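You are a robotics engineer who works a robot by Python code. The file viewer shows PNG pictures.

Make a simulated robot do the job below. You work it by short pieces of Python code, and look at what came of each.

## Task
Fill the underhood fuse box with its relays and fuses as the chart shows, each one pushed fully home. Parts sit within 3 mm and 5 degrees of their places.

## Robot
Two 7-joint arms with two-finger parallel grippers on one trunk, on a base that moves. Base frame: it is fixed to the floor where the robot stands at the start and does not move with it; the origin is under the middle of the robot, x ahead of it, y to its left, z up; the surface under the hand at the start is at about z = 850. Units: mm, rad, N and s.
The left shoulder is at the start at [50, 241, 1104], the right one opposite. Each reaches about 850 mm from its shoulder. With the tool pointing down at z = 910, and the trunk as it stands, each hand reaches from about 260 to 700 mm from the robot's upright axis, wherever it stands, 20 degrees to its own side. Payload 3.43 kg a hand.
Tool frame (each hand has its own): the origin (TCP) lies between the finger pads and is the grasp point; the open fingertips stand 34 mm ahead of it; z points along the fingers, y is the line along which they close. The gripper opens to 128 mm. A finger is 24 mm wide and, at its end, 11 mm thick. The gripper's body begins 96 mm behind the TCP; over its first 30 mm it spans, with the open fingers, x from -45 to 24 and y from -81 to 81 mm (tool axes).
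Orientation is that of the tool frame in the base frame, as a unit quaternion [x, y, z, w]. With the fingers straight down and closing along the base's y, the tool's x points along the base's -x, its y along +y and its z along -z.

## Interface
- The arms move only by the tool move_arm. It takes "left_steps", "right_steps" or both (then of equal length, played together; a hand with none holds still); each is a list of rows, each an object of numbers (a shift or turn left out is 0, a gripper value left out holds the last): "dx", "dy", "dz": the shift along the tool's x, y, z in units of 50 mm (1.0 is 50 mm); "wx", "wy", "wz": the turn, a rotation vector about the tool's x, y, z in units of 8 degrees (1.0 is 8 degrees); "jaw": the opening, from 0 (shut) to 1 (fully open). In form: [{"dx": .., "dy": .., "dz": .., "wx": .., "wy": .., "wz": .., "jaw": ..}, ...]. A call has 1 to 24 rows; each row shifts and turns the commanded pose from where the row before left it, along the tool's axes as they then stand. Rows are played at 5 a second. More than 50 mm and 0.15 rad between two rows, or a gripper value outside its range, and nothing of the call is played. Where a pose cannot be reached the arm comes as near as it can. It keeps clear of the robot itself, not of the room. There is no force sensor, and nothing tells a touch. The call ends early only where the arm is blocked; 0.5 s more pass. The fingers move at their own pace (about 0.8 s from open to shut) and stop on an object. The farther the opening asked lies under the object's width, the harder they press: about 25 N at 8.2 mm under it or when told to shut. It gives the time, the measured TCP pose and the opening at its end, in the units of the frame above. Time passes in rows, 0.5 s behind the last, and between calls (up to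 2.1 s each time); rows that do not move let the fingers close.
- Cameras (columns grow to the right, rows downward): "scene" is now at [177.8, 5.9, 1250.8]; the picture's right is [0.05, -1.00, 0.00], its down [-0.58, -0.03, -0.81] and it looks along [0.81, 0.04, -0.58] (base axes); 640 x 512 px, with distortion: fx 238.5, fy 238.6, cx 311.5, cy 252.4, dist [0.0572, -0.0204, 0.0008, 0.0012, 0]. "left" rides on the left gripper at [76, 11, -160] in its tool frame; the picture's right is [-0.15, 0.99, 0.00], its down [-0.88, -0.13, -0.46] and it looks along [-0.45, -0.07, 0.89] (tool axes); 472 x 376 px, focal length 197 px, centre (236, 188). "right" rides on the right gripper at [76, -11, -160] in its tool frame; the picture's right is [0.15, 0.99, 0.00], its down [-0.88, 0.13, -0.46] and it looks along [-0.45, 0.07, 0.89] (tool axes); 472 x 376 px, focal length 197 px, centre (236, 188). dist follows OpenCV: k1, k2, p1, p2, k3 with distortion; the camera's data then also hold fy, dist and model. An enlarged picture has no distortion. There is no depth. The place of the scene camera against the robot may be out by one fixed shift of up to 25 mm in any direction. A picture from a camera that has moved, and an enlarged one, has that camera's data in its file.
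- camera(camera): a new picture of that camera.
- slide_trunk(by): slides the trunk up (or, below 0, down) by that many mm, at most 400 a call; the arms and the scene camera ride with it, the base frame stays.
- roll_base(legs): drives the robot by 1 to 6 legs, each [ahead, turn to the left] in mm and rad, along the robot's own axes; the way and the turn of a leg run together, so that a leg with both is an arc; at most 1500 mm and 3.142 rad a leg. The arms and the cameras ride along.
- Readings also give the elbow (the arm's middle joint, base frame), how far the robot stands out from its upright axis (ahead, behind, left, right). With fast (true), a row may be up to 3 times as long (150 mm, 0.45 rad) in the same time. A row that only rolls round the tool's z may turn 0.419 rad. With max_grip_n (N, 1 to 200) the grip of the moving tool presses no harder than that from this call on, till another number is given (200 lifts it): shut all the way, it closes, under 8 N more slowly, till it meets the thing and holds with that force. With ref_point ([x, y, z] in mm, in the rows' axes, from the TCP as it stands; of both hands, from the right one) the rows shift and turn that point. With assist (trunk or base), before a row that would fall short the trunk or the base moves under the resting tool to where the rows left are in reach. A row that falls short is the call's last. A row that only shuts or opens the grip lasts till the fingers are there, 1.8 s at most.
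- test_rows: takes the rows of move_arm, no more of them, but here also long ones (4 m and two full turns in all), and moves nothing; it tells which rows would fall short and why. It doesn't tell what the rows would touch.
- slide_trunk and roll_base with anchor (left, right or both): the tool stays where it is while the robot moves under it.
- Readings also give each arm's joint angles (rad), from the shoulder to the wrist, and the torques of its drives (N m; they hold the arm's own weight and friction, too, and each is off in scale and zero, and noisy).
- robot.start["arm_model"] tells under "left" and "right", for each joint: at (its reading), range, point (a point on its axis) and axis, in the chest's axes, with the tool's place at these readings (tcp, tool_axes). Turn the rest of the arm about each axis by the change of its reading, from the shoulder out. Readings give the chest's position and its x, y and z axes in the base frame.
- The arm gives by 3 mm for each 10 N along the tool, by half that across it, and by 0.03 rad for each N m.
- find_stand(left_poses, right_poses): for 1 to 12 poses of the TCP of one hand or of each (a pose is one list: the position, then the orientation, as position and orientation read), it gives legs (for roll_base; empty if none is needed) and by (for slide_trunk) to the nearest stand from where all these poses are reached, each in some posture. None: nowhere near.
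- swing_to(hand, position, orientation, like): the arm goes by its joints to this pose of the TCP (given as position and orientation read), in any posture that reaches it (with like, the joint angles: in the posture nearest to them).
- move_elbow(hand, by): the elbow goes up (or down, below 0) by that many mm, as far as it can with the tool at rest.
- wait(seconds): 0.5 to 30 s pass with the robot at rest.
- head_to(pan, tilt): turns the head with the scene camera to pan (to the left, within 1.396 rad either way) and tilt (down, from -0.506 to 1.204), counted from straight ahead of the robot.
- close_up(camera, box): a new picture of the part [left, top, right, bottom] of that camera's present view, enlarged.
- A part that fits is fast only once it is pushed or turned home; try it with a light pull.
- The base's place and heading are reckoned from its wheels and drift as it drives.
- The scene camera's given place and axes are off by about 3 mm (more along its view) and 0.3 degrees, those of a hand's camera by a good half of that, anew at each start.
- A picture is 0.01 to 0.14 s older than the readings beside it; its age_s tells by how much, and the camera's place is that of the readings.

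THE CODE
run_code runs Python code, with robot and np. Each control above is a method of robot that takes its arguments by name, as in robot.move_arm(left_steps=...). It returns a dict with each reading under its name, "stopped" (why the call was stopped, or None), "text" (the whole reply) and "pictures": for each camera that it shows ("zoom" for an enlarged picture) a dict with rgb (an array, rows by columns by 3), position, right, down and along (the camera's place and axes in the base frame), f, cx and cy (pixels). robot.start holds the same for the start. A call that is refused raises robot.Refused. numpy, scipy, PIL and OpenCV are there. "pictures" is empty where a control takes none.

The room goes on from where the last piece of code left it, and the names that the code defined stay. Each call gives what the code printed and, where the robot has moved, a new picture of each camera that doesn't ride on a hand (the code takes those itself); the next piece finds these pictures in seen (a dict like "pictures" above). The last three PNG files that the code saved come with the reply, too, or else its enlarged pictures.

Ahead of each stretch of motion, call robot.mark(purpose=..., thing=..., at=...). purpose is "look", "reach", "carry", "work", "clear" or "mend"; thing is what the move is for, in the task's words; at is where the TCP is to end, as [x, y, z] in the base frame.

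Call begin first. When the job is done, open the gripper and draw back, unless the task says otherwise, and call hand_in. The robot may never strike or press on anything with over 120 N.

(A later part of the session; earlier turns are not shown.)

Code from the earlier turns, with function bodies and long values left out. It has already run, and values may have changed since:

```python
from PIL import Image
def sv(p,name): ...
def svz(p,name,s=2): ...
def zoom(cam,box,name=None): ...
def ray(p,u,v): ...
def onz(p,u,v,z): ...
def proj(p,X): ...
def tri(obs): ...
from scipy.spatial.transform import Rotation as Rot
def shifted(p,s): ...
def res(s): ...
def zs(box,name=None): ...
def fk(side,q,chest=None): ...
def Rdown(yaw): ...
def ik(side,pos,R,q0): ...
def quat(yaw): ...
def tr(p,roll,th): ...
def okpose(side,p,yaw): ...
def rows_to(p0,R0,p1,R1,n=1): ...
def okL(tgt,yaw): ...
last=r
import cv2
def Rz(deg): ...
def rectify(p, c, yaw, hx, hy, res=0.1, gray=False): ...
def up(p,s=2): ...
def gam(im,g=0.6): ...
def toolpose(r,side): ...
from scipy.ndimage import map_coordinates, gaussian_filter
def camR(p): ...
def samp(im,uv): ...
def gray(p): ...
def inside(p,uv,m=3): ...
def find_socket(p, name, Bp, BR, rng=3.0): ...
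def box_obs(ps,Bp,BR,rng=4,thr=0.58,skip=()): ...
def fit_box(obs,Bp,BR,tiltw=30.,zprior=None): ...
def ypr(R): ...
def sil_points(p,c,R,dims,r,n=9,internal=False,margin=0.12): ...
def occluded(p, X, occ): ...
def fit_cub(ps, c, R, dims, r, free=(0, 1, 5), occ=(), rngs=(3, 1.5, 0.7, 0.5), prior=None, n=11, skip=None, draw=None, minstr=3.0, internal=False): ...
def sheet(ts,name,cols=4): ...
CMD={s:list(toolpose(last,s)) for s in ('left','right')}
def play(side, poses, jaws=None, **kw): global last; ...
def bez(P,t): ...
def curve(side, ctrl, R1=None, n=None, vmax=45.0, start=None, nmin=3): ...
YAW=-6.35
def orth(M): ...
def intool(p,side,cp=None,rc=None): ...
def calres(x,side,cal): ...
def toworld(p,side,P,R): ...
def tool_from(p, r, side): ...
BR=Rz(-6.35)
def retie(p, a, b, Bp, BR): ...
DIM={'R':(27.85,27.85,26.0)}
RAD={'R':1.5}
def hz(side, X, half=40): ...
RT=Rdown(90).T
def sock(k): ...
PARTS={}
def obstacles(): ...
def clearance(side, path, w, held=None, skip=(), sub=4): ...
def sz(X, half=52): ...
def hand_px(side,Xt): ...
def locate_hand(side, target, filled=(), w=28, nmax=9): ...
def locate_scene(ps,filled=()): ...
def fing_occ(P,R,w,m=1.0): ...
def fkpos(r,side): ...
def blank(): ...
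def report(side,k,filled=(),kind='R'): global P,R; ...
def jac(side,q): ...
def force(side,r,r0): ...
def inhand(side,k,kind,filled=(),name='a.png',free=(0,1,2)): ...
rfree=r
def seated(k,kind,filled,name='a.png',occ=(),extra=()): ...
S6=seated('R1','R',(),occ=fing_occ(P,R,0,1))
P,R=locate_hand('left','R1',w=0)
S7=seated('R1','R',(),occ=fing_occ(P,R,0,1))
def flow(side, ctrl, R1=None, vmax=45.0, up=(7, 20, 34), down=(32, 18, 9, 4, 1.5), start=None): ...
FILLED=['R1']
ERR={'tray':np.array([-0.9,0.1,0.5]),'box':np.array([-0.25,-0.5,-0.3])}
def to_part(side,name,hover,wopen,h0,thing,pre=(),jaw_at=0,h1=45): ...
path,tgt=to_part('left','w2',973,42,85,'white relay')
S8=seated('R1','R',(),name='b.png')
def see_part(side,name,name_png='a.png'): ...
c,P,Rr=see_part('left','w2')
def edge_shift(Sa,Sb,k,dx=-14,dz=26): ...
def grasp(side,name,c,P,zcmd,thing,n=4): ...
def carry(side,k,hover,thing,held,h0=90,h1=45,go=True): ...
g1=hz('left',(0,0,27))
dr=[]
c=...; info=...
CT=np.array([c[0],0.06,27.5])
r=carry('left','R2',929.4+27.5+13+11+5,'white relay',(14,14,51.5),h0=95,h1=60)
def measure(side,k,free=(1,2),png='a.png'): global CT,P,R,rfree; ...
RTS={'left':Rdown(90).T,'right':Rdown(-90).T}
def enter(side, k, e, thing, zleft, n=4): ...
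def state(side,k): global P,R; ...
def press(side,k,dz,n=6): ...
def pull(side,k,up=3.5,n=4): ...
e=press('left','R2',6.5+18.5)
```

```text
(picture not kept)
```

```python
def leave_to(side,k,name,hover,wopen,h0,thing,h1=45):
    PARTS[k]=(sock(k)+[0,0,DIM[k[0]][2]/2],k[0]);FILLED.append(k)
    path,tgt=to_part(side,name,hover,wopen,h0,thing,h1=h1)
    cl=clearance(side,path,wopen);print(len(path),cl)
    assert all(v>(2 if n==k else 5) for n,v in cl.items() if n!='box')
    robot.mark(purpose='clear',thing=THING[k],at=list(map(float,CMD[side][0]+[0,0,30])))
    return path
THING={'R1':'FAN relay','R2':'FUEL relay','R3':'HORN relay','R4':'A/C relay','R5':'LAMPS relay'}
path=leave_to('left','R2','k2',973,42,110,'black relay')
print(np.array([p for p,_ in path]))
```

```text
15 {'box': 10.1, 'k2': 13.4, 'R2': 6.5}
[[ 679.57   69.75  978.61]
 [ 679.57   69.81  997.93]
 [ 679.53   72.49 1030.61]
 [ 679.13  103.35 1056.84]
 [ 678.56  146.71 1057.41]
 [ 678.    189.84 1052.02]
 [ 677.44  232.6  1044.27]
 [ 676.88  275.06 1034.95]
 [ 676.33  317.14 1024.07]
 [ 675.79  358.53 1010.81]
 [ 675.43  386.53  997.83]
 [ 675.26  399.11  986.08]
 [ 675.23  401.55  977.81]
 [ 675.23  401.7   973.95]
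 [ 675.23  401.7   972.5 ]]
at 32 s; pictures: none, as the robot has not moved
```

```python
def go_next(side,path,name,wopen,thing,zg):
    play(side,[tuple(CMD[side])],[wopen])
    robot.mark(purpose='reach',thing=thing,at=list(map(float,np.r_[PARTS[name][0][:2],zg])))
    return play(side,path)
r=go_next('left',path,'k2',42,'black relay',941)
S=seated('R2','R',FILLED,name='b.png')
c,P,Rr=see_part('left','k2')
```

```text
t=33.0 left cmd [679.57  69.75 971.85] meas-cmd [ 0.03 -0.45  0.45] rot(deg) [-0.08  0.09  0.19] w 42.2 chest [171.4, 1.1, 1103.6] 
t=37.0 left cmd [675.23 401.7  972.5 ] meas-cmd [-0.63 -0.1  -0.2 ] rot(deg) [-0.08  0.09  0.19] w 42.2 chest [171.9, 0.5, 1104.1] 
 scene: sockets 13 rms 0.041 [ 0.18  0.04 -0.21] [-6.31 -0.    0.  ]
R2 {'n': 125, 'inl': 120, 'mad': 0.059} to socket [-0.   -0.34  0.39]
k2 [674.33 401.77 913.6 ] [-5.86  0.    0.  ] {'n': 66, 'inl': 64, 'mad': 0.071} tool [674.17 401.57 972.57] part-tool [  0.16   0.2  -58.97]
at 37 s; pictures: scene, b.png, a.png
```

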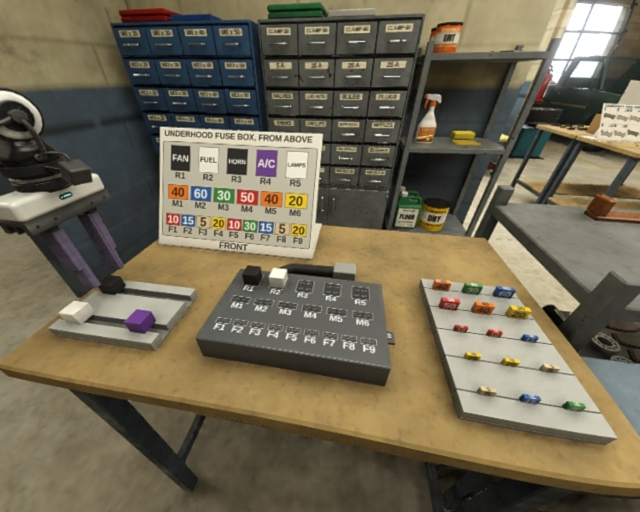

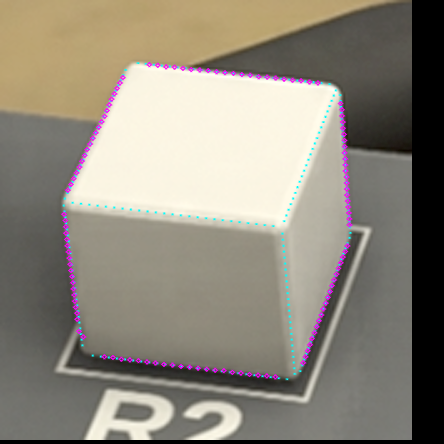

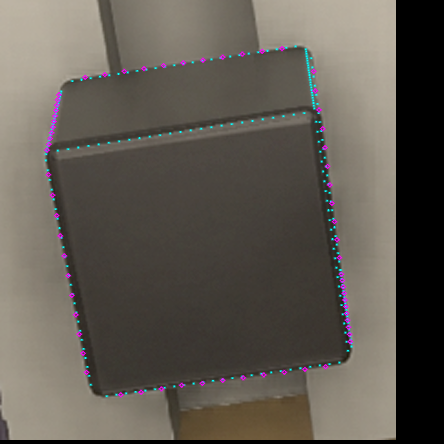

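```python
r=grasp('left','k2',c,P,941.7,'black relay')
assert 25<r['left_gripper_width']<29
g1=hz('left',(0,0,27));dr=[]
c,Rr,d,info=fit_cub([intool(g1,'left')],(0,0,27.3),RT,DIM['R'],1.5,free=(0,1,2),draw=dr,occ=fing_occ(np.zeros(3),np.eye(3),28,0),prior=[.01,.01,1]);print(c,info)
CT=np.array([c[0],0.06,27.3]);ERR['box']=np.array([-0.5,0.1,-0.3])
r=carry('left','R3',929.4+27.3+13+11+4,'black relay',(14,14,51.5),h0=100,h1=70)
e=measure('left','R3')
```

```text
t=38.9 left cmd [675.39 401.9  941.7 ] meas-cmd [-0.19 -0.4   1.5 ] rot(deg) [0.17 0.15 0.03] w 27.1 chest [172.0, 0.5, 1104.1] 
[-0.33 -0.21 29.7 ] {'n': 63, 'inl': 47, 'mad': 0.077}
16 {'box': 4.1, 'R2': 12.9}
t=42.4 left cmd [673.85  18.44 985.  ] meas-cmd [0.55 1.66 1.3 ] rot(deg) [ 0.08 -0.09  0.03] w 27.1 chest [171.9, 0.1, 1103.7] 
 hand: sockets ['F3', 'F4', 'F5', 'F6', 'M3', 'M4', 'M5', 'R4', 'R5'] rms 0.020 tool [673.83  19.17 985.44] minus reading [-0.57 -0.93 -0.86] rot [ 0.1  -0.08  0.03]
 scene: sockets 11 rms 0.013 [ 0.13  0.01 -0.15] [-6.34 -0.   -0.  ]
{'n': 86, 'inl': 62, 'mad': 0.102} in tool [ 0.63  0.06 27.64] to seat [ 0.44 -0.23 15.4 ] [-6.32 -0.06  0.1 ] true-cmd [-0.02  0.73  0.44]
at 42 s; pictures: scene, a.png
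```

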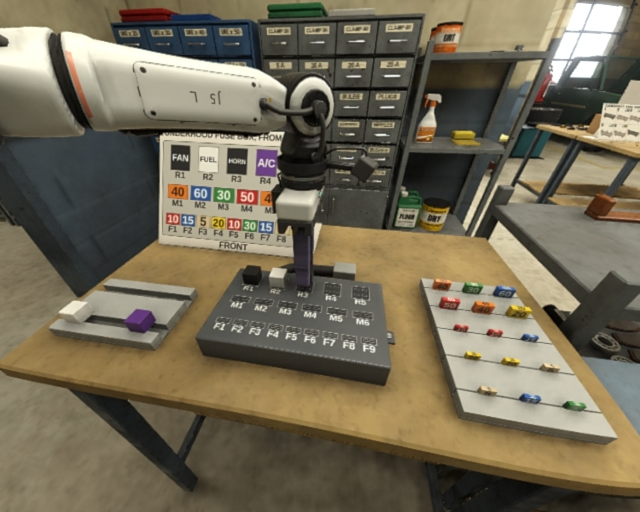

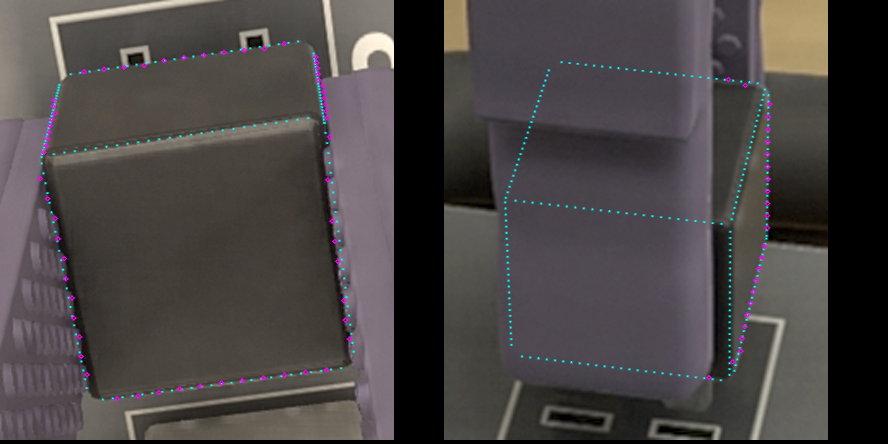

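```python
def press_pull(side,k,zleft,defl,up,n=6):
    p0=CMD[side][0];a=curve(side,[p0-[0,0,zleft+defl]],n=n);b=curve(side,[p0-[0,0,zleft-up]],n=4,start=a[-1])
    play(side,a+[a[-1]]+b);return state(side,k)
e=enter('left','R3',e,'HORN relay',6.5)
assert e[2]<9.8
e=press_pull('left','R3',6.5,18.8,2.2)
assert e[2]<-0.3
path=leave_to('left','R3','p',973,42,110,'purple relay')
r=go_next('left',path,'p',42,'purple relay',941)
S=seated('R3','R',FILLED,name='b.png')
c,P,Rr=see_part('left','p')
```

```text
t=43.5 left cmd [673.45  18.72 976.1 ] meas-cmd [ 0.15 -0.22  3.2 ] rot(deg) [-0.1  -0.4   0.03] w 27.1 chest [171.8, -0.0, 1103.8] 
 hand: sockets ['F3', 'F4', 'F5', 'F6', 'F7', 'M4', 'M5', 'R4', 'R5'] rms 0.022 tool [673.21  19.28 978.87] minus reading [-0.39  0.78 -0.43] rot [-0.06 -0.39  0.04]
  to seat (no slip) [-0.04 -0.25  8.83] true-cmd [-0.24  0.56  2.77] F [-2.53  2.63 -2.73]
t=45.9 left cmd [673.45  18.72 971.8 ] meas-cmd [ 0.85  0.78 -2.8 ] rot(deg) [-0.09 -0.08  0.03] w 27.1 chest [173.1, 0.5, 1102.5] 
 hand: sockets ['F3', 'F4', 'F5', 'F6', 'M3', 'M4', 'M5', 'R4', 'R5'] rms 0.026 tool [673.53  18.98 968.65] minus reading [-0.77 -0.52 -0.35] rot [-0.02 -0.06  0.03]
  to seat (no slip) [ 0.16 -0.51 -1.4 ] true-cmd [ 0.09  0.26 -3.16] F [-1.   -1.35  7.2 ]
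14 {'box': 10.1, 'p': 13.4, 'R3': 6.9}
t=47.2 left cmd [673.45  18.72 971.8 ] meas-cmd [ 1.45  0.48 -0.6 ] rot(deg) [-0.09 -0.08  0.03] w 41.8 chest [173.2, 0.6, 1104.0] 
t=50.3 left cmd [592.27 290.01 972.5 ] meas-cmd [-0.87  2.29 -0.3 ] rot(deg) [-0.09 -0.08  0.03] w 41.8 chest [173.2, 0.6, 1103.8] 
 scene: sockets 12 rms 0.030 [ 0.21  0.05 -0.19] [-6.3  -0.01 -0.  ]
R3 {'n': 119, 'inl': 112, 'mad': 0.088} to socket [ 0.   -0.37  0.46]
p [591.65 290.59 913.6 ] [-5.8  0.   0. ] {'n': 66, 'inl': 63, 'mad': 0.091} tool [591.67 291.43 972.49] part-tool [ -0.02  -0.84 -58.89]
at 50 s; pictures: scene, b.png, a.png
```

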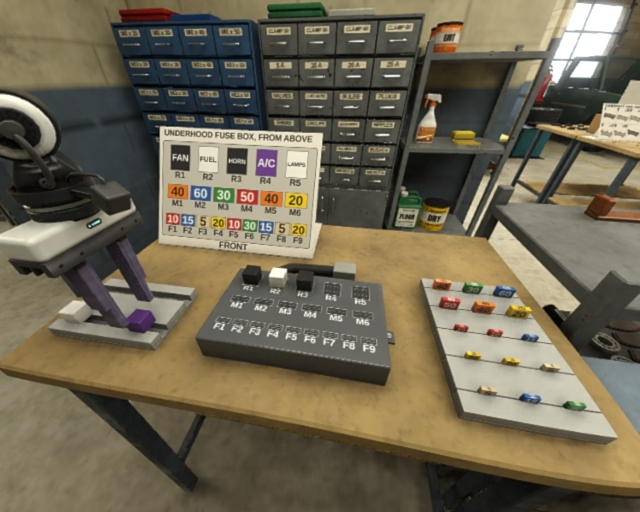

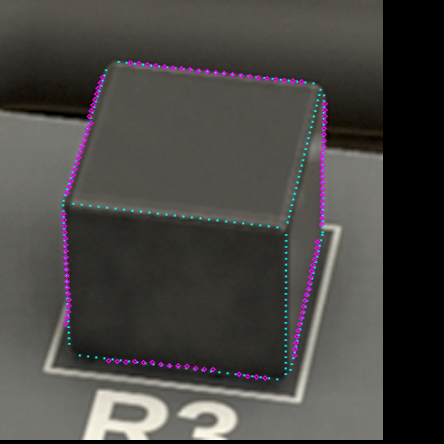

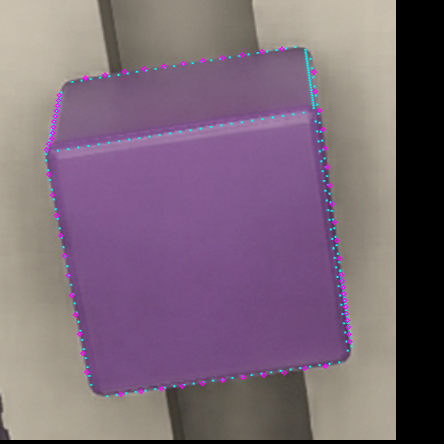

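```python
def front_view(S,k,dx,hy,z0,z1,res=0.05):
    ys=np.arange(hy,-hy,-res);zs_=np.arange(z1,z0,-res);Z,Y=np.meshgrid(zs_,ys,indexing='ij')
    W=np.stack([0*Y.ravel()+dx,Y.ravel(),Z.ravel()],1)@BR.T+sock(k);uv=proj(S,W).astype(np.float32)-0.5
    return cv2.remap(S['rgb'],uv[:,0].reshape(Z.shape),uv[:,1].reshape(Z.shape),cv2.INTER_CUBIC)
Ss=locate_scene([sz(sock(k)+[0,0,10]) for k in ('R1','R2','R3')]+[sz(sock('M3')+[-25,0,0]),sz(sock('M5')+[0,0,0])],FILLED)
ims=[]
for S,k in zip(Ss,('R1','R2','R3')):
    im=gam(front_view(S,k,-14,14,-5,55,0.06),0.6).copy()
    for z in (0,26,26+28*0.9):
        y=int((55-z)/0.06);im[y,::6]=(0,255,255)
    ims.append(im)
    g=front_view(S,k,-14,6,-5,58,0.02).astype(float).mean((1,2));z=np.arange(58,-5,-0.02)[:len(g)];d=np.abs(np.gradient(gaussian_filter(g,8)))
    pk=[i for i in range(1,len(d)-1) if d[i]>d[i-1] and d[i]>=d[i+1] and d[i]>0.12];print(k,[(round(z[i],2),round(d[i],2)) for i in pk])
Image.fromarray(np.hstack(ims)).save('a.png')
```

```text
scene: sockets 28 rms 0.042 [ 0.3   0.05 -0.34] [-6.33 -0.   -0.01]
R1 [(np.float64(48.9), np.float64(0.97)), (np.float64(47.46), np.float64(0.12)), (np.float64(39.74), np.float64(0.23)), (np.float64(26.96), np.float64(0.22)), (np.float64(26.0), np.float64(0.67)), (np.float64(24.98), np.float64(0.19)), (np.float64(1.46), np.float64(0.17)), (np.float64(0.16), np.float64(0.14)), (np.float64(-1.3), np.float64(3.08)), (np.float64(-2.18), np.float64(2.54)), (np.float64(-4.04), np.float64(1.44))]
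R2 [(np.float64(50.06), np.float64(0.4)), (np.float64(49.24), np.float64(2.73)), (np.float64(47.88), np.float64(0.12)), (np.float64(47.24), np.float64(0.13)), (np.float64(27.52), np.float64(0.43)), (np.float64(26.4), np.float64(1.27)), (np.float64(25.26), np.float64(1.88)), (np.float64(3.7), np.float64(0.13)), (np.float64(3.06), np.float64(0.13)), (np.float64(1.48), np.float64(1.41)), (np.float64(0.3), np.float64(0.22)), (np.float64(-1.34), np.float64(2.73)), (np.float64(-2.24), np.float64(2.2)), (np.float64(-3.1), np.float64(0.16)), (np.float64(-4.24), np.float64(2.08))]
R3 [(np.float64(50.12), np.float64(0.18)), (np.float64(49.34), np.float64(1.43)), (np.float64(48.66), np.float64(0.72)), (np.float64(28.46), np.float64(0.2)), (np.float64(27.2), np.float64(0.43)), (np.float64(26.32), np.float64(1.2)), (np.float64(25.26), np.float64(0.26)), (np.float64(1.56), np.float64(0.15)), (np.float64(0.1), np.float64(0.2)), (np.float64(-1.38), np.float64(2.94)), (np.float64(-2.26), np.float64(2.45)), (np.float64(-3.12), np.float64(0.15)), (np.float64(-4.24), np.float64(2.17))]
at 50 s; pictures: a.png
```

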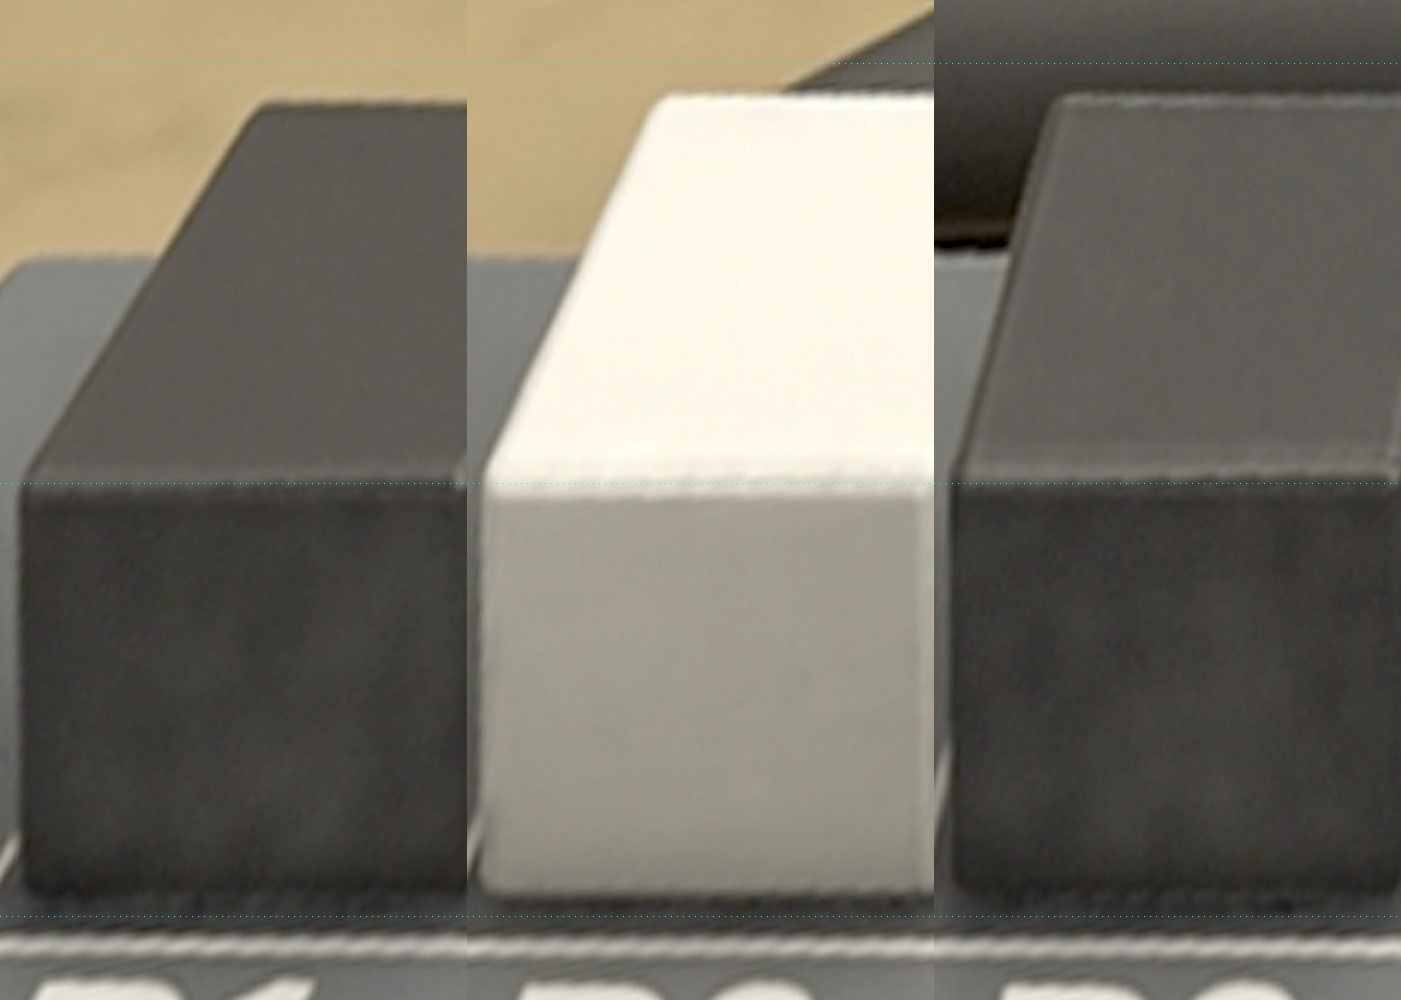

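```python
def after_grasp(side,kind,z,lo,hi):
    global CT
    w=last[side+'_gripper_width'];assert lo<w<hi,w
    g1=hz(side,(0,0,z));dr=[]
    c,Rr,d,info=fit_cub([intool(g1,side)],(0,0,z),RTS[side],DIM[kind],RAD[kind],free=(0,1),draw=dr,occ=fing_occ(np.zeros(3),np.eye(3),DIM[kind][0],0));print(' held at',c,info)
    CT=np.array([c[0],CTY[side],z]);return dr
CTY={'left':0.06,'right':0.0}
r=grasp('left','p',c,P,941.7,'purple relay')
after_grasp('left','R',27.3,25,29);ERR['box']=np.array([-0.2,0.6,0.2])
r=carry('left','R4',929.4+27.3+13+11+4,'purple relay',(14,14,51.5),h0=100,h1=70)
e=measure('left','R4')
```

```text
t=51.9 left cmd [592.25 289.16 941.7 ] meas-cmd [-1.75  0.24 -0.2 ] rot(deg) [-0.08  0.09  0.03] w 26.9 chest [173.2, 0.6, 1103.8] 
 held at [ 0.14 -0.14 27.3 ] {'n': 65, 'inl': 55, 'mad': 0.091}
15 {'box': 3.6, 'R3': 14.2}
t=55.3 left cmd [667.85 -33.27 984.5 ] meas-cmd [-0.85  0.67 -0.3 ] rot(deg) [-0.08  0.09  0.03] w 26.8 chest [170.9, 0.5, 1102.2] 
 hand: sockets ['F5', 'F6', 'F7', 'F8', 'F9', 'M5', 'M6', 'R5'] rms 0.030 tool [667.03 -33.11 984.15] minus reading [ 0.03 -0.51 -0.05] rot [-0.02  0.1   0.04]
 scene: sockets 10 rms 0.022 [ 0.28  0.06 -0.33] [-6.31 -0.    0.  ]
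{'n': 94, 'inl': 68, 'mad': 0.101} in tool [ 0.35  0.06 26.73] to seat [-0.61 -0.73 15.01] [-6.31  0.09 -0.03] true-cmd [-0.82  0.16 -0.35]
at 55 s; pictures: scene, a.png
```

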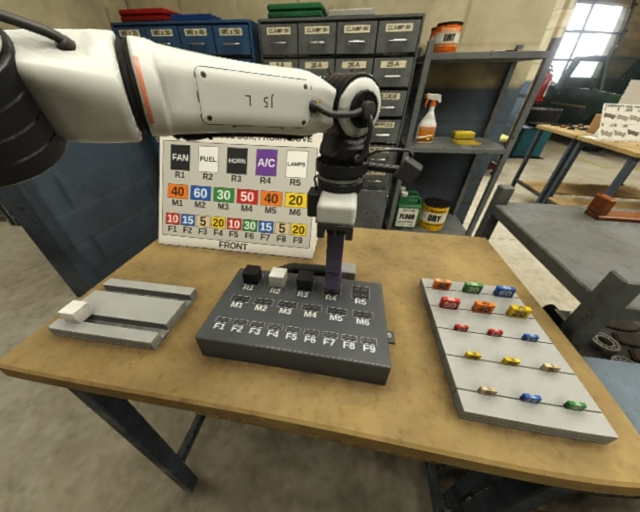

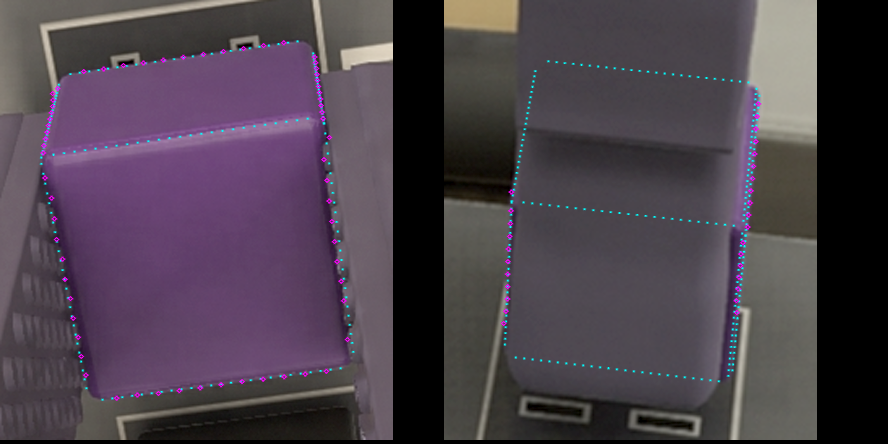

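```python
e=enter('left','R4',e,'A/C relay',6.5)
assert e[2]<9.8
e=press_pull('left','R4',6.5,18.8,2.2)
assert e[2]<-0.3
path=leave_to('left','R4','w1',973,42,110,'white relay')
r=go_next('left',path,'w1',42,'white relay',941)
S=seated('R4','R',FILLED,name='b.png')
c,P,Rr=see_part('left','w1')
```

```text
t=56.3 left cmd [668.54 -32.61 975.99] meas-cmd [0.16 0.21 2.01] rot(deg) [-0.25 -0.07  0.03] w 26.8 chest [170.6, 0.4, 1102.3] 
 hand: sockets ['F5', 'F6', 'F7', 'F8', 'F9', 'M5', 'M6', 'R5'] rms 0.034 tool [667.63 -32.43 978.21] minus reading [-1.07 -0.03  0.21] rot [-0.18 -0.06  0.04]
  to seat (no slip) [-0.01 -0.05  9.08] true-cmd [-0.91  0.18  2.23] F [-0.61  1.71 -3.28]
t=58.8 left cmd [668.54 -32.61 971.69] meas-cmd [-0.04 -1.09 -4.19] rot(deg) [-0.16  0.01  0.03] w 26.8 chest [172.8, 0.9, 1103.1] 
 hand: sockets ['F5', 'F6', 'F7', 'F8', 'F9', 'M5', 'M6', 'R5'] rms 0.029 tool [667.73 -32.85 967.53] minus reading [-0.77  0.85  0.03] rot [-0.12  0.01  0.08]
  to seat (no slip) [ 0.09 -0.43 -1.6 ] true-cmd [-0.82 -0.24 -4.16] F [-4.   -0.85  8.19]
18 {'box': 9.9, 'w1': 13.4, 'R4': 6.1}
t=59.6 left cmd [668.54 -32.61 971.69] meas-cmd [-0.14  0.41  0.51] rot(deg) [-0.16  0.01  0.03] w 41.9 chest [172.8, 0.7, 1103.8] 
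t=63.8 left cmd [605.77 409.41 972.5 ] meas-cmd [-0.47  0.49  1.  ] rot(deg) [-0.16  0.01  0.03] w 41.9 chest [173.2, 0.1, 1101.3] 
 scene: sockets 11 rms 0.014 [ 0.16  0.   -0.23] [-6.33 -0.    0.  ]
R4 {'n': 117, 'inl': 96, 'mad': 0.065} to socket [-0.   -0.37  0.35]
w1 [604.43 408.75 913.6 ] [-6.84  0.    0.  ] {'n': 66, 'inl': 61, 'mad': 0.09} tool [604.79 409.5  972.86] part-tool [ -0.36  -0.76 -59.26]
at 64 s; pictures: scene, b.png, a.png
```

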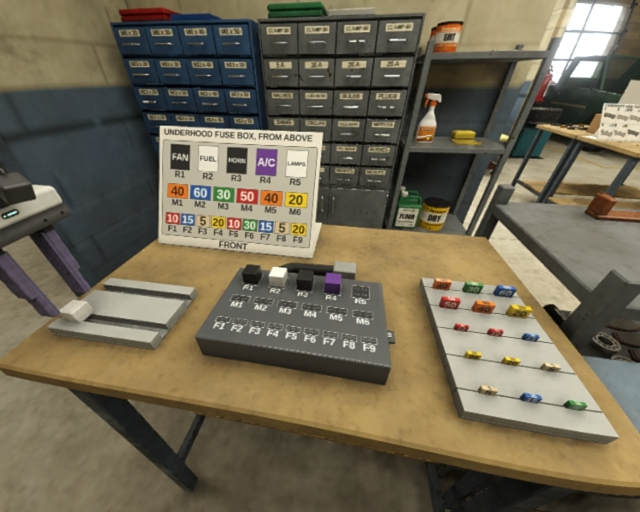

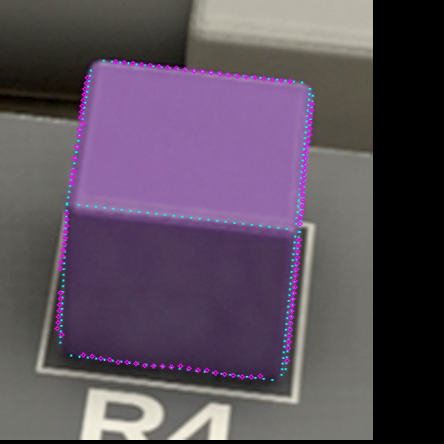

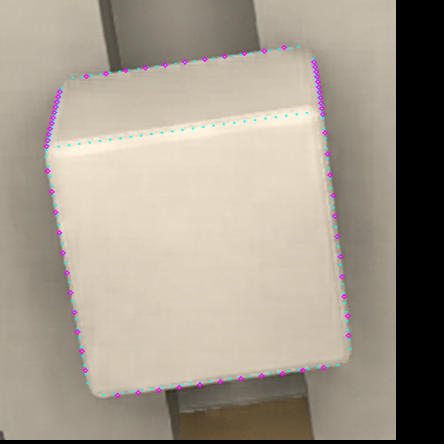

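```python
r=grasp('left','w1',c,P,941.7,'white relay')
after_grasp('left','R',27.0,25,29);ERR['box']=np.array([-0.9,0.2,-0.2])
path=carry('left','R5',929.4+27.0+13+11+4,'white relay',(14,14,51.5),h0=100,h1=75,go=False)
t=play('left',path,test=True);print(t);assert 'every row' in t
r=carry('left','R5',929.4+27.0+13+11+4,'white relay',(14,14,51.5),h0=100,h1=75)
e=measure('left','R5')
```

```text
t=65.8 left cmd [605.4  408.65 941.7 ] meas-cmd [-1.3   0.05 -0.1 ] rot(deg) [-0.16  0.01  0.11] w 27.1 chest [173.2, 0.1, 1101.3] 
 held at [-0.17  0.1  27.  ] {'n': 61, 'inl': 49, 'mad': 0.06}
19 {'box': 3.7, 'R4': 12.6}
every row is in reach
19 {'box': 3.7, 'R4': 12.6}
t=69.8 left cmd [662.77 -84.86 984.6 ] meas-cmd [-0.37  0.26  0.5 ] rot(deg) [-0.16  0.01  0.03] w 27.1 chest [171.2, 1.3, 1103.7] 
 hand: sockets ['F7', 'F8', 'F9', 'M6'] rms 0.018 tool [661.8  -85.14 985.98] minus reading [-0.6  -0.54  0.88] rot [-0.15  0.01  0.1 ]
 scene: sockets 9 rms 0.014 [ 0.22  0.03 -0.33] [-6.35  0.    0.  ]
{'n': 86, 'inl': 72, 'mad': 0.088} in tool [-0.46  0.06 27.56] to seat [-0.02 -0.27 16.02] [-6.25 -0.   -0.15] true-cmd [-0.97 -0.28  1.38]
at 70 s; pictures: scene, a.png
```

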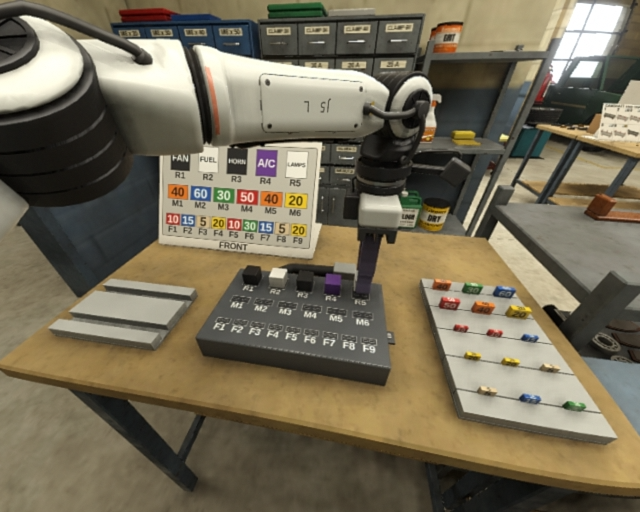

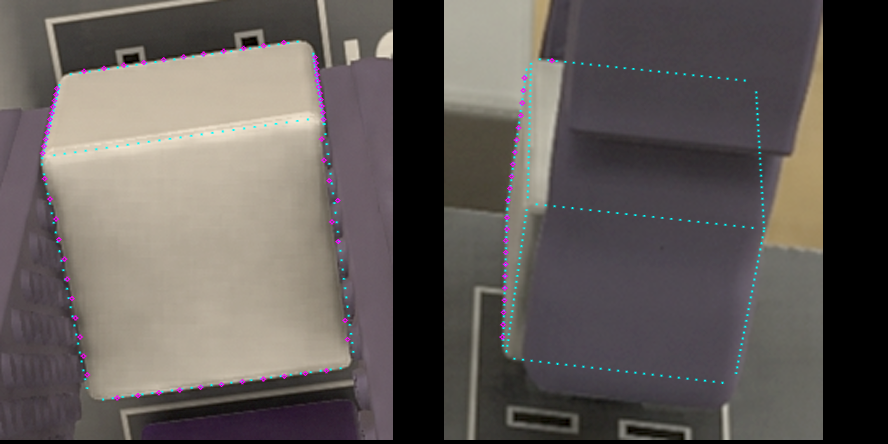

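```python
e=enter('left','R5',e,'LAMPS relay',6.5)
assert e[2]<9.9
e=press_pull('left','R5',6.5,19.3,2.2);blank()
```

```text
t=70.8 left cmd [662.82 -84.6  975.08] meas-cmd [-0.82  1.4   3.92] rot(deg) [-0.34 -0.31  0.19] w 27.1 chest [170.8, 1.3, 1103.8] 
 hand: sockets ['F7', 'F8', 'F9', 'M6'] rms 0.019 tool [661.72 -84.39 979.01] minus reading [-0.28 -1.19  0.01] rot [-0.33 -0.3   0.17]
  to seat (no slip) [-0.02  0.4   9.05] true-cmd [-1.09  0.21  3.93] F [-2.74  2.37 -3.98]
t=73.2 left cmd [662.82 -84.6  970.78] meas-cmd [-0.92  0.5  -4.48] rot(deg) [-0.42 -0.22  0.19] w 27.1 chest [172.9, 0.5, 1103.1] 
 hand: sockets ['F7', 'F8', 'F9', 'M6'] rms 0.020 tool [661.9  -84.73 966.95] minus reading [ 0.   -0.63  0.65] rot [-0.4  -0.22  0.09]
  to seat (no slip) [ 0.16  0.04 -3.01] true-cmd [-0.92 -0.14 -3.83] F [-4.45  0.97  8.42]
at 73 s; pictures: scene, a.png
```

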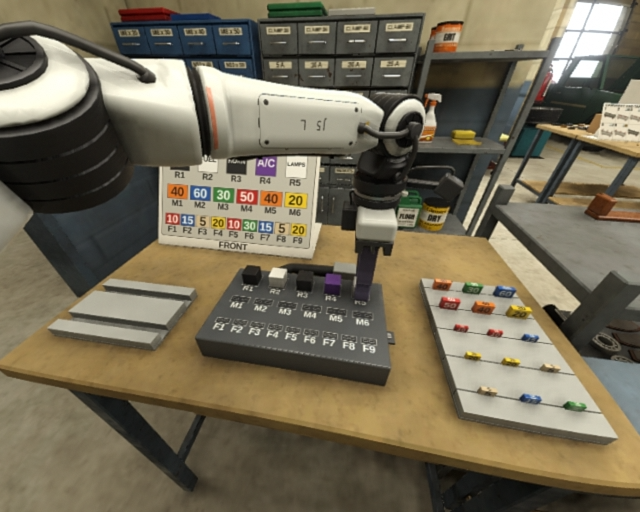

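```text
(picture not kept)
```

```python
PARTS['R5']=(sock('R5')+[0,0,13],'R');FILLED.append('R5')
p0=CMD['left'][0];tgt=np.array([560,390,1110.])
path=flow('left',[p0+[0,0,80],p0+[0,0,115],p0+[0,0,115],tgt+[20,-120,0],tgt],down=(32,18,7))
print(len(path),clearance('left',path,42),play('left',path,test=True))
robot.mark(purpose='clear',thing='LAMPS relay',at=list(map(float,tgt)))
r=play('left',[tuple(CMD['left'])]+path,[42]+[None]*5+[128]+[None]*(len(path)-6))
Ss=locate_scene([sz(sock(k)+[0,0,10]) for k in ('R1','R2','R3','R4','R5')]+[sz(sock('M3')+[-25,0,0]),sz(sock('M5')+[0,0,0])],FILLED)
ims=[]
for S,k in zip(Ss,('R1','R2','R3','R4','R5')):
    im=gam(front_view(S,k,-14,18,-5,32,0.1),0.6).copy();ims.append(im)
    g=front_view(S,k,-14,6,-5,30,0.02).astype(float).mean((1,2));z=np.arange(30,-5,-0.02)[:len(g)];d=np.abs(np.gradient(gaussian_filter(g,8)))
    pk=[i for i in range(1,len(d)-1) if d[i]>d[i-1] and d[i]>=d[i+1] and d[i]>0.12];print(k,[(round(float(z[i]),2),round(float(d[i]),2)) for i in pk])
Image.fromarray(np.hstack(ims)).save('a.png')
ft=[sz(X) for X in [(680,-270,915),(680,-345,915),(580,-265,908),(580,-330,908),(515,-255,908),(510,-320,908)]]
ft=locate_scene(ft+[sz(sock('M3')+[-25,0,0]),sz(sock('M5')+[0,0,0]),sz(sock('F2'))],FILLED)[:6]
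Image.fromarray(np.vstack([np.hstack([p['rgb'] for p in ft[i:i+2]]) for i in (0,2,4)])).save('b.png')
```

```text
17 {'box': 9.0, 'R5': 6.1} every row is in reach
t=77.7 left cmd [ 560.  390. 1110.] meas-cmd [-0.2  0.5  2.6] rot(deg) [-0.09 -0.08 -0.14] w 127.9 chest [172.8, 1.4, 1103.2] 
 scene: sockets 31 rms 0.037 [ 0.31  0.06 -0.35] [-6.33  0.01 -0.  ]
R1 [(26.94, 0.22), (26.02, 0.66), (25.02, 0.23), (1.4, 0.16), (0.2, 0.15), (-1.3, 2.87), (-2.2, 2.36), (-4.0, 1.46)]
R2 [(27.56, 0.49), (26.4, 1.33), (25.28, 1.82), (2.86, 0.17), (1.46, 1.42), (0.3, 0.22), (-1.34, 2.81), (-2.22, 2.27), (-4.22, 2.06)]
R3 [(28.48, 0.2), (27.18, 0.44), (26.34, 1.2), (25.24, 0.25), (1.6, 0.14), (0.14, 0.24), (-1.38, 3.03), (-2.24, 2.46), (-3.14, 0.15), (-4.22, 2.05)]
R4 [(28.16, 0.25), (27.46, 0.23), (26.88, 0.17), (26.1, 1.16), (25.02, 0.7), (1.2, 0.23), (0.08, 0.16), (-1.36, 2.99), (-2.2, 2.44), (-4.06, 1.46)]
R5 [(28.14, 0.12), (27.3, 0.52), (26.16, 1.44), (25.06, 2.01), (3.64, 0.13), (2.74, 0.16), (1.4, 1.35), (0.02, 0.17), (-1.34, 2.97), (-2.22, 2.4), (-4.04, 2.53)]
 scene: sockets 21 rms 0.020 [ 0.32  0.08 -0.35] [-6.31 -0.   -0.  ]
at 78 s; pictures: scene, a.png, b.png
```

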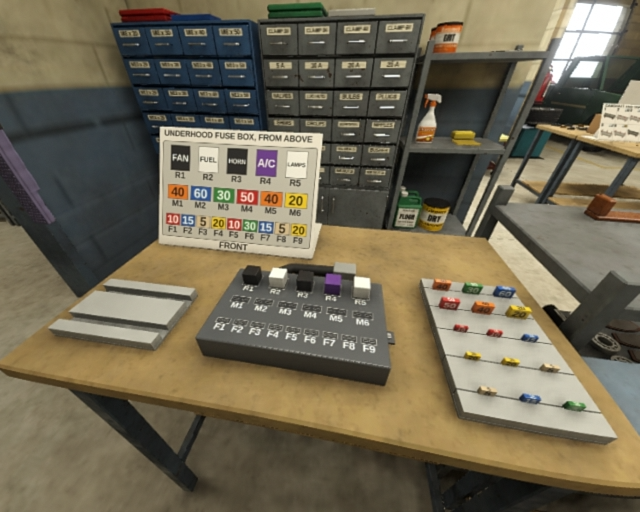

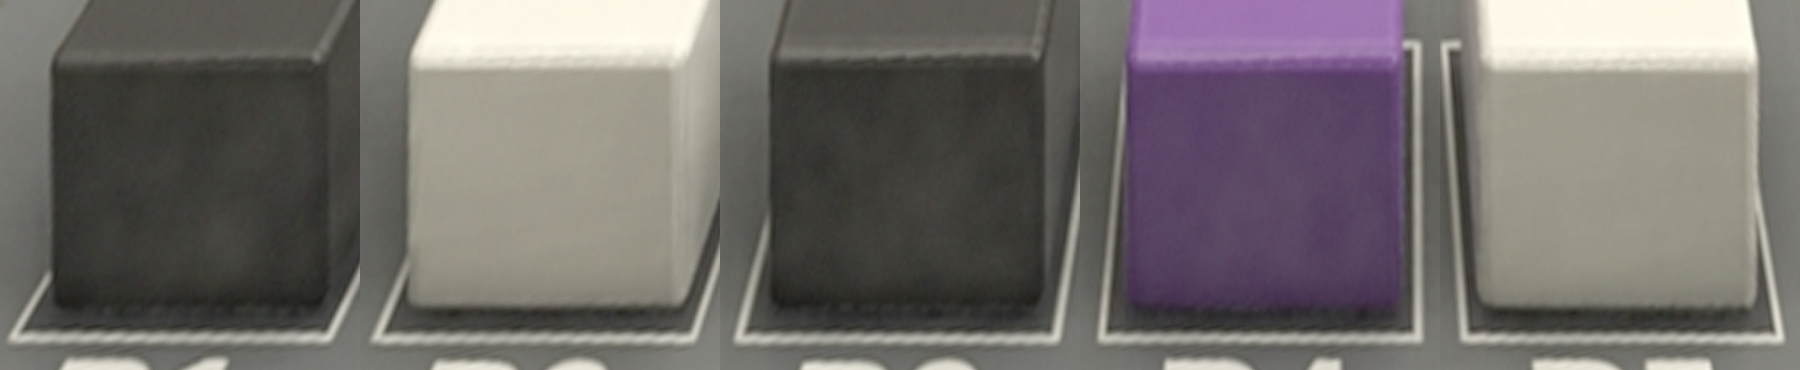

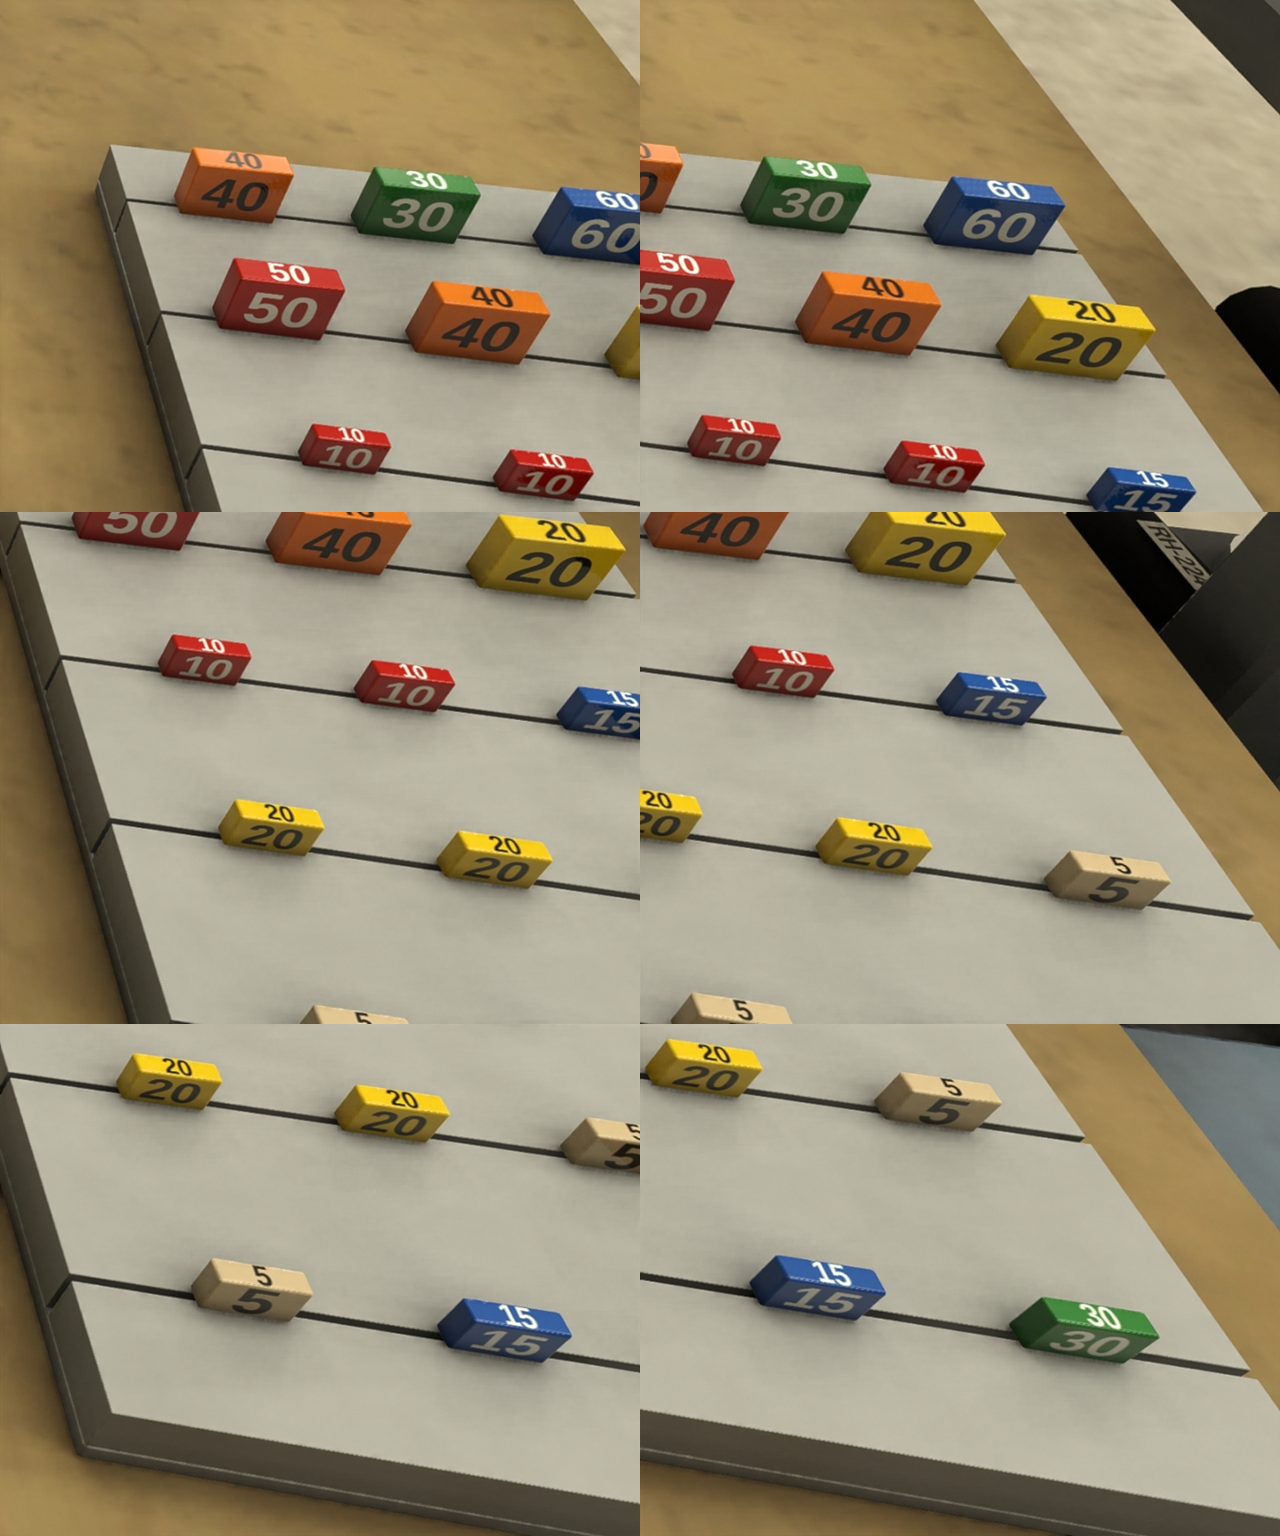

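```python
R1p=robot.camera(camera='right')['pictures']['right'];svz(R1p,'a.png')
rfa=zoom('right',[135,138,195,186]);rfb=zoom('right',[275,158,335,206])
Image.fromarray(np.hstack([gam(up(rfa)),gam(up(rfb))])).save('b.png')
print(last['text'])
```

```text
clock: 77.7
left_position: [559.8, 390.5, 1112.6]
left_orientation: [-0.666, 0.746, -0.001, 0.0]
left_gripper_width: 127.9
left_joint angles: [2.463, 1.133, -1.918, 1.653, -1.155, 2.004, -1.136]
left_joint torques: [6.26, -4.34, 7.66, -2.28, 0.0, 0.04, 0.12]
left_elbow: [323.7, 512.9, 1215.3]
right_position: [493.7, -507.0, 1152.9]
right_orientation: [0.0, 1.0, 0.0, 0.0]
right_gripper_width: 128.1
right_joint angles: [2.194, -0.113, 1.34, 1.492, 0.948, 1.871, 1.592]
right_joint torques: [10.63, -3.63, -4.34, -2.66, -0.02, -0.04, 0.06]
right_elbow: [472.7, -221.5, 1288.1]
left joints allow a turn about the tool's z of: [1.745, -4.189]
trunk travel left (down, up): [-275.0, 126.0]
robot x, y, heading: [170.9, -1.2, -0.002]
stands out: [470.0, 280.0, 579.0, 589.0]
chest position: [172.8, 1.4, 1103.2]
chest axes: [[1.0, 0.0005, 0.0], [-0.0005, 1.0, 0.0], [0.0, 0.0, 1.0]]
head pan, tilt: [0.054, 0.621]
at 78 s; pictures: a.png, b.png
```

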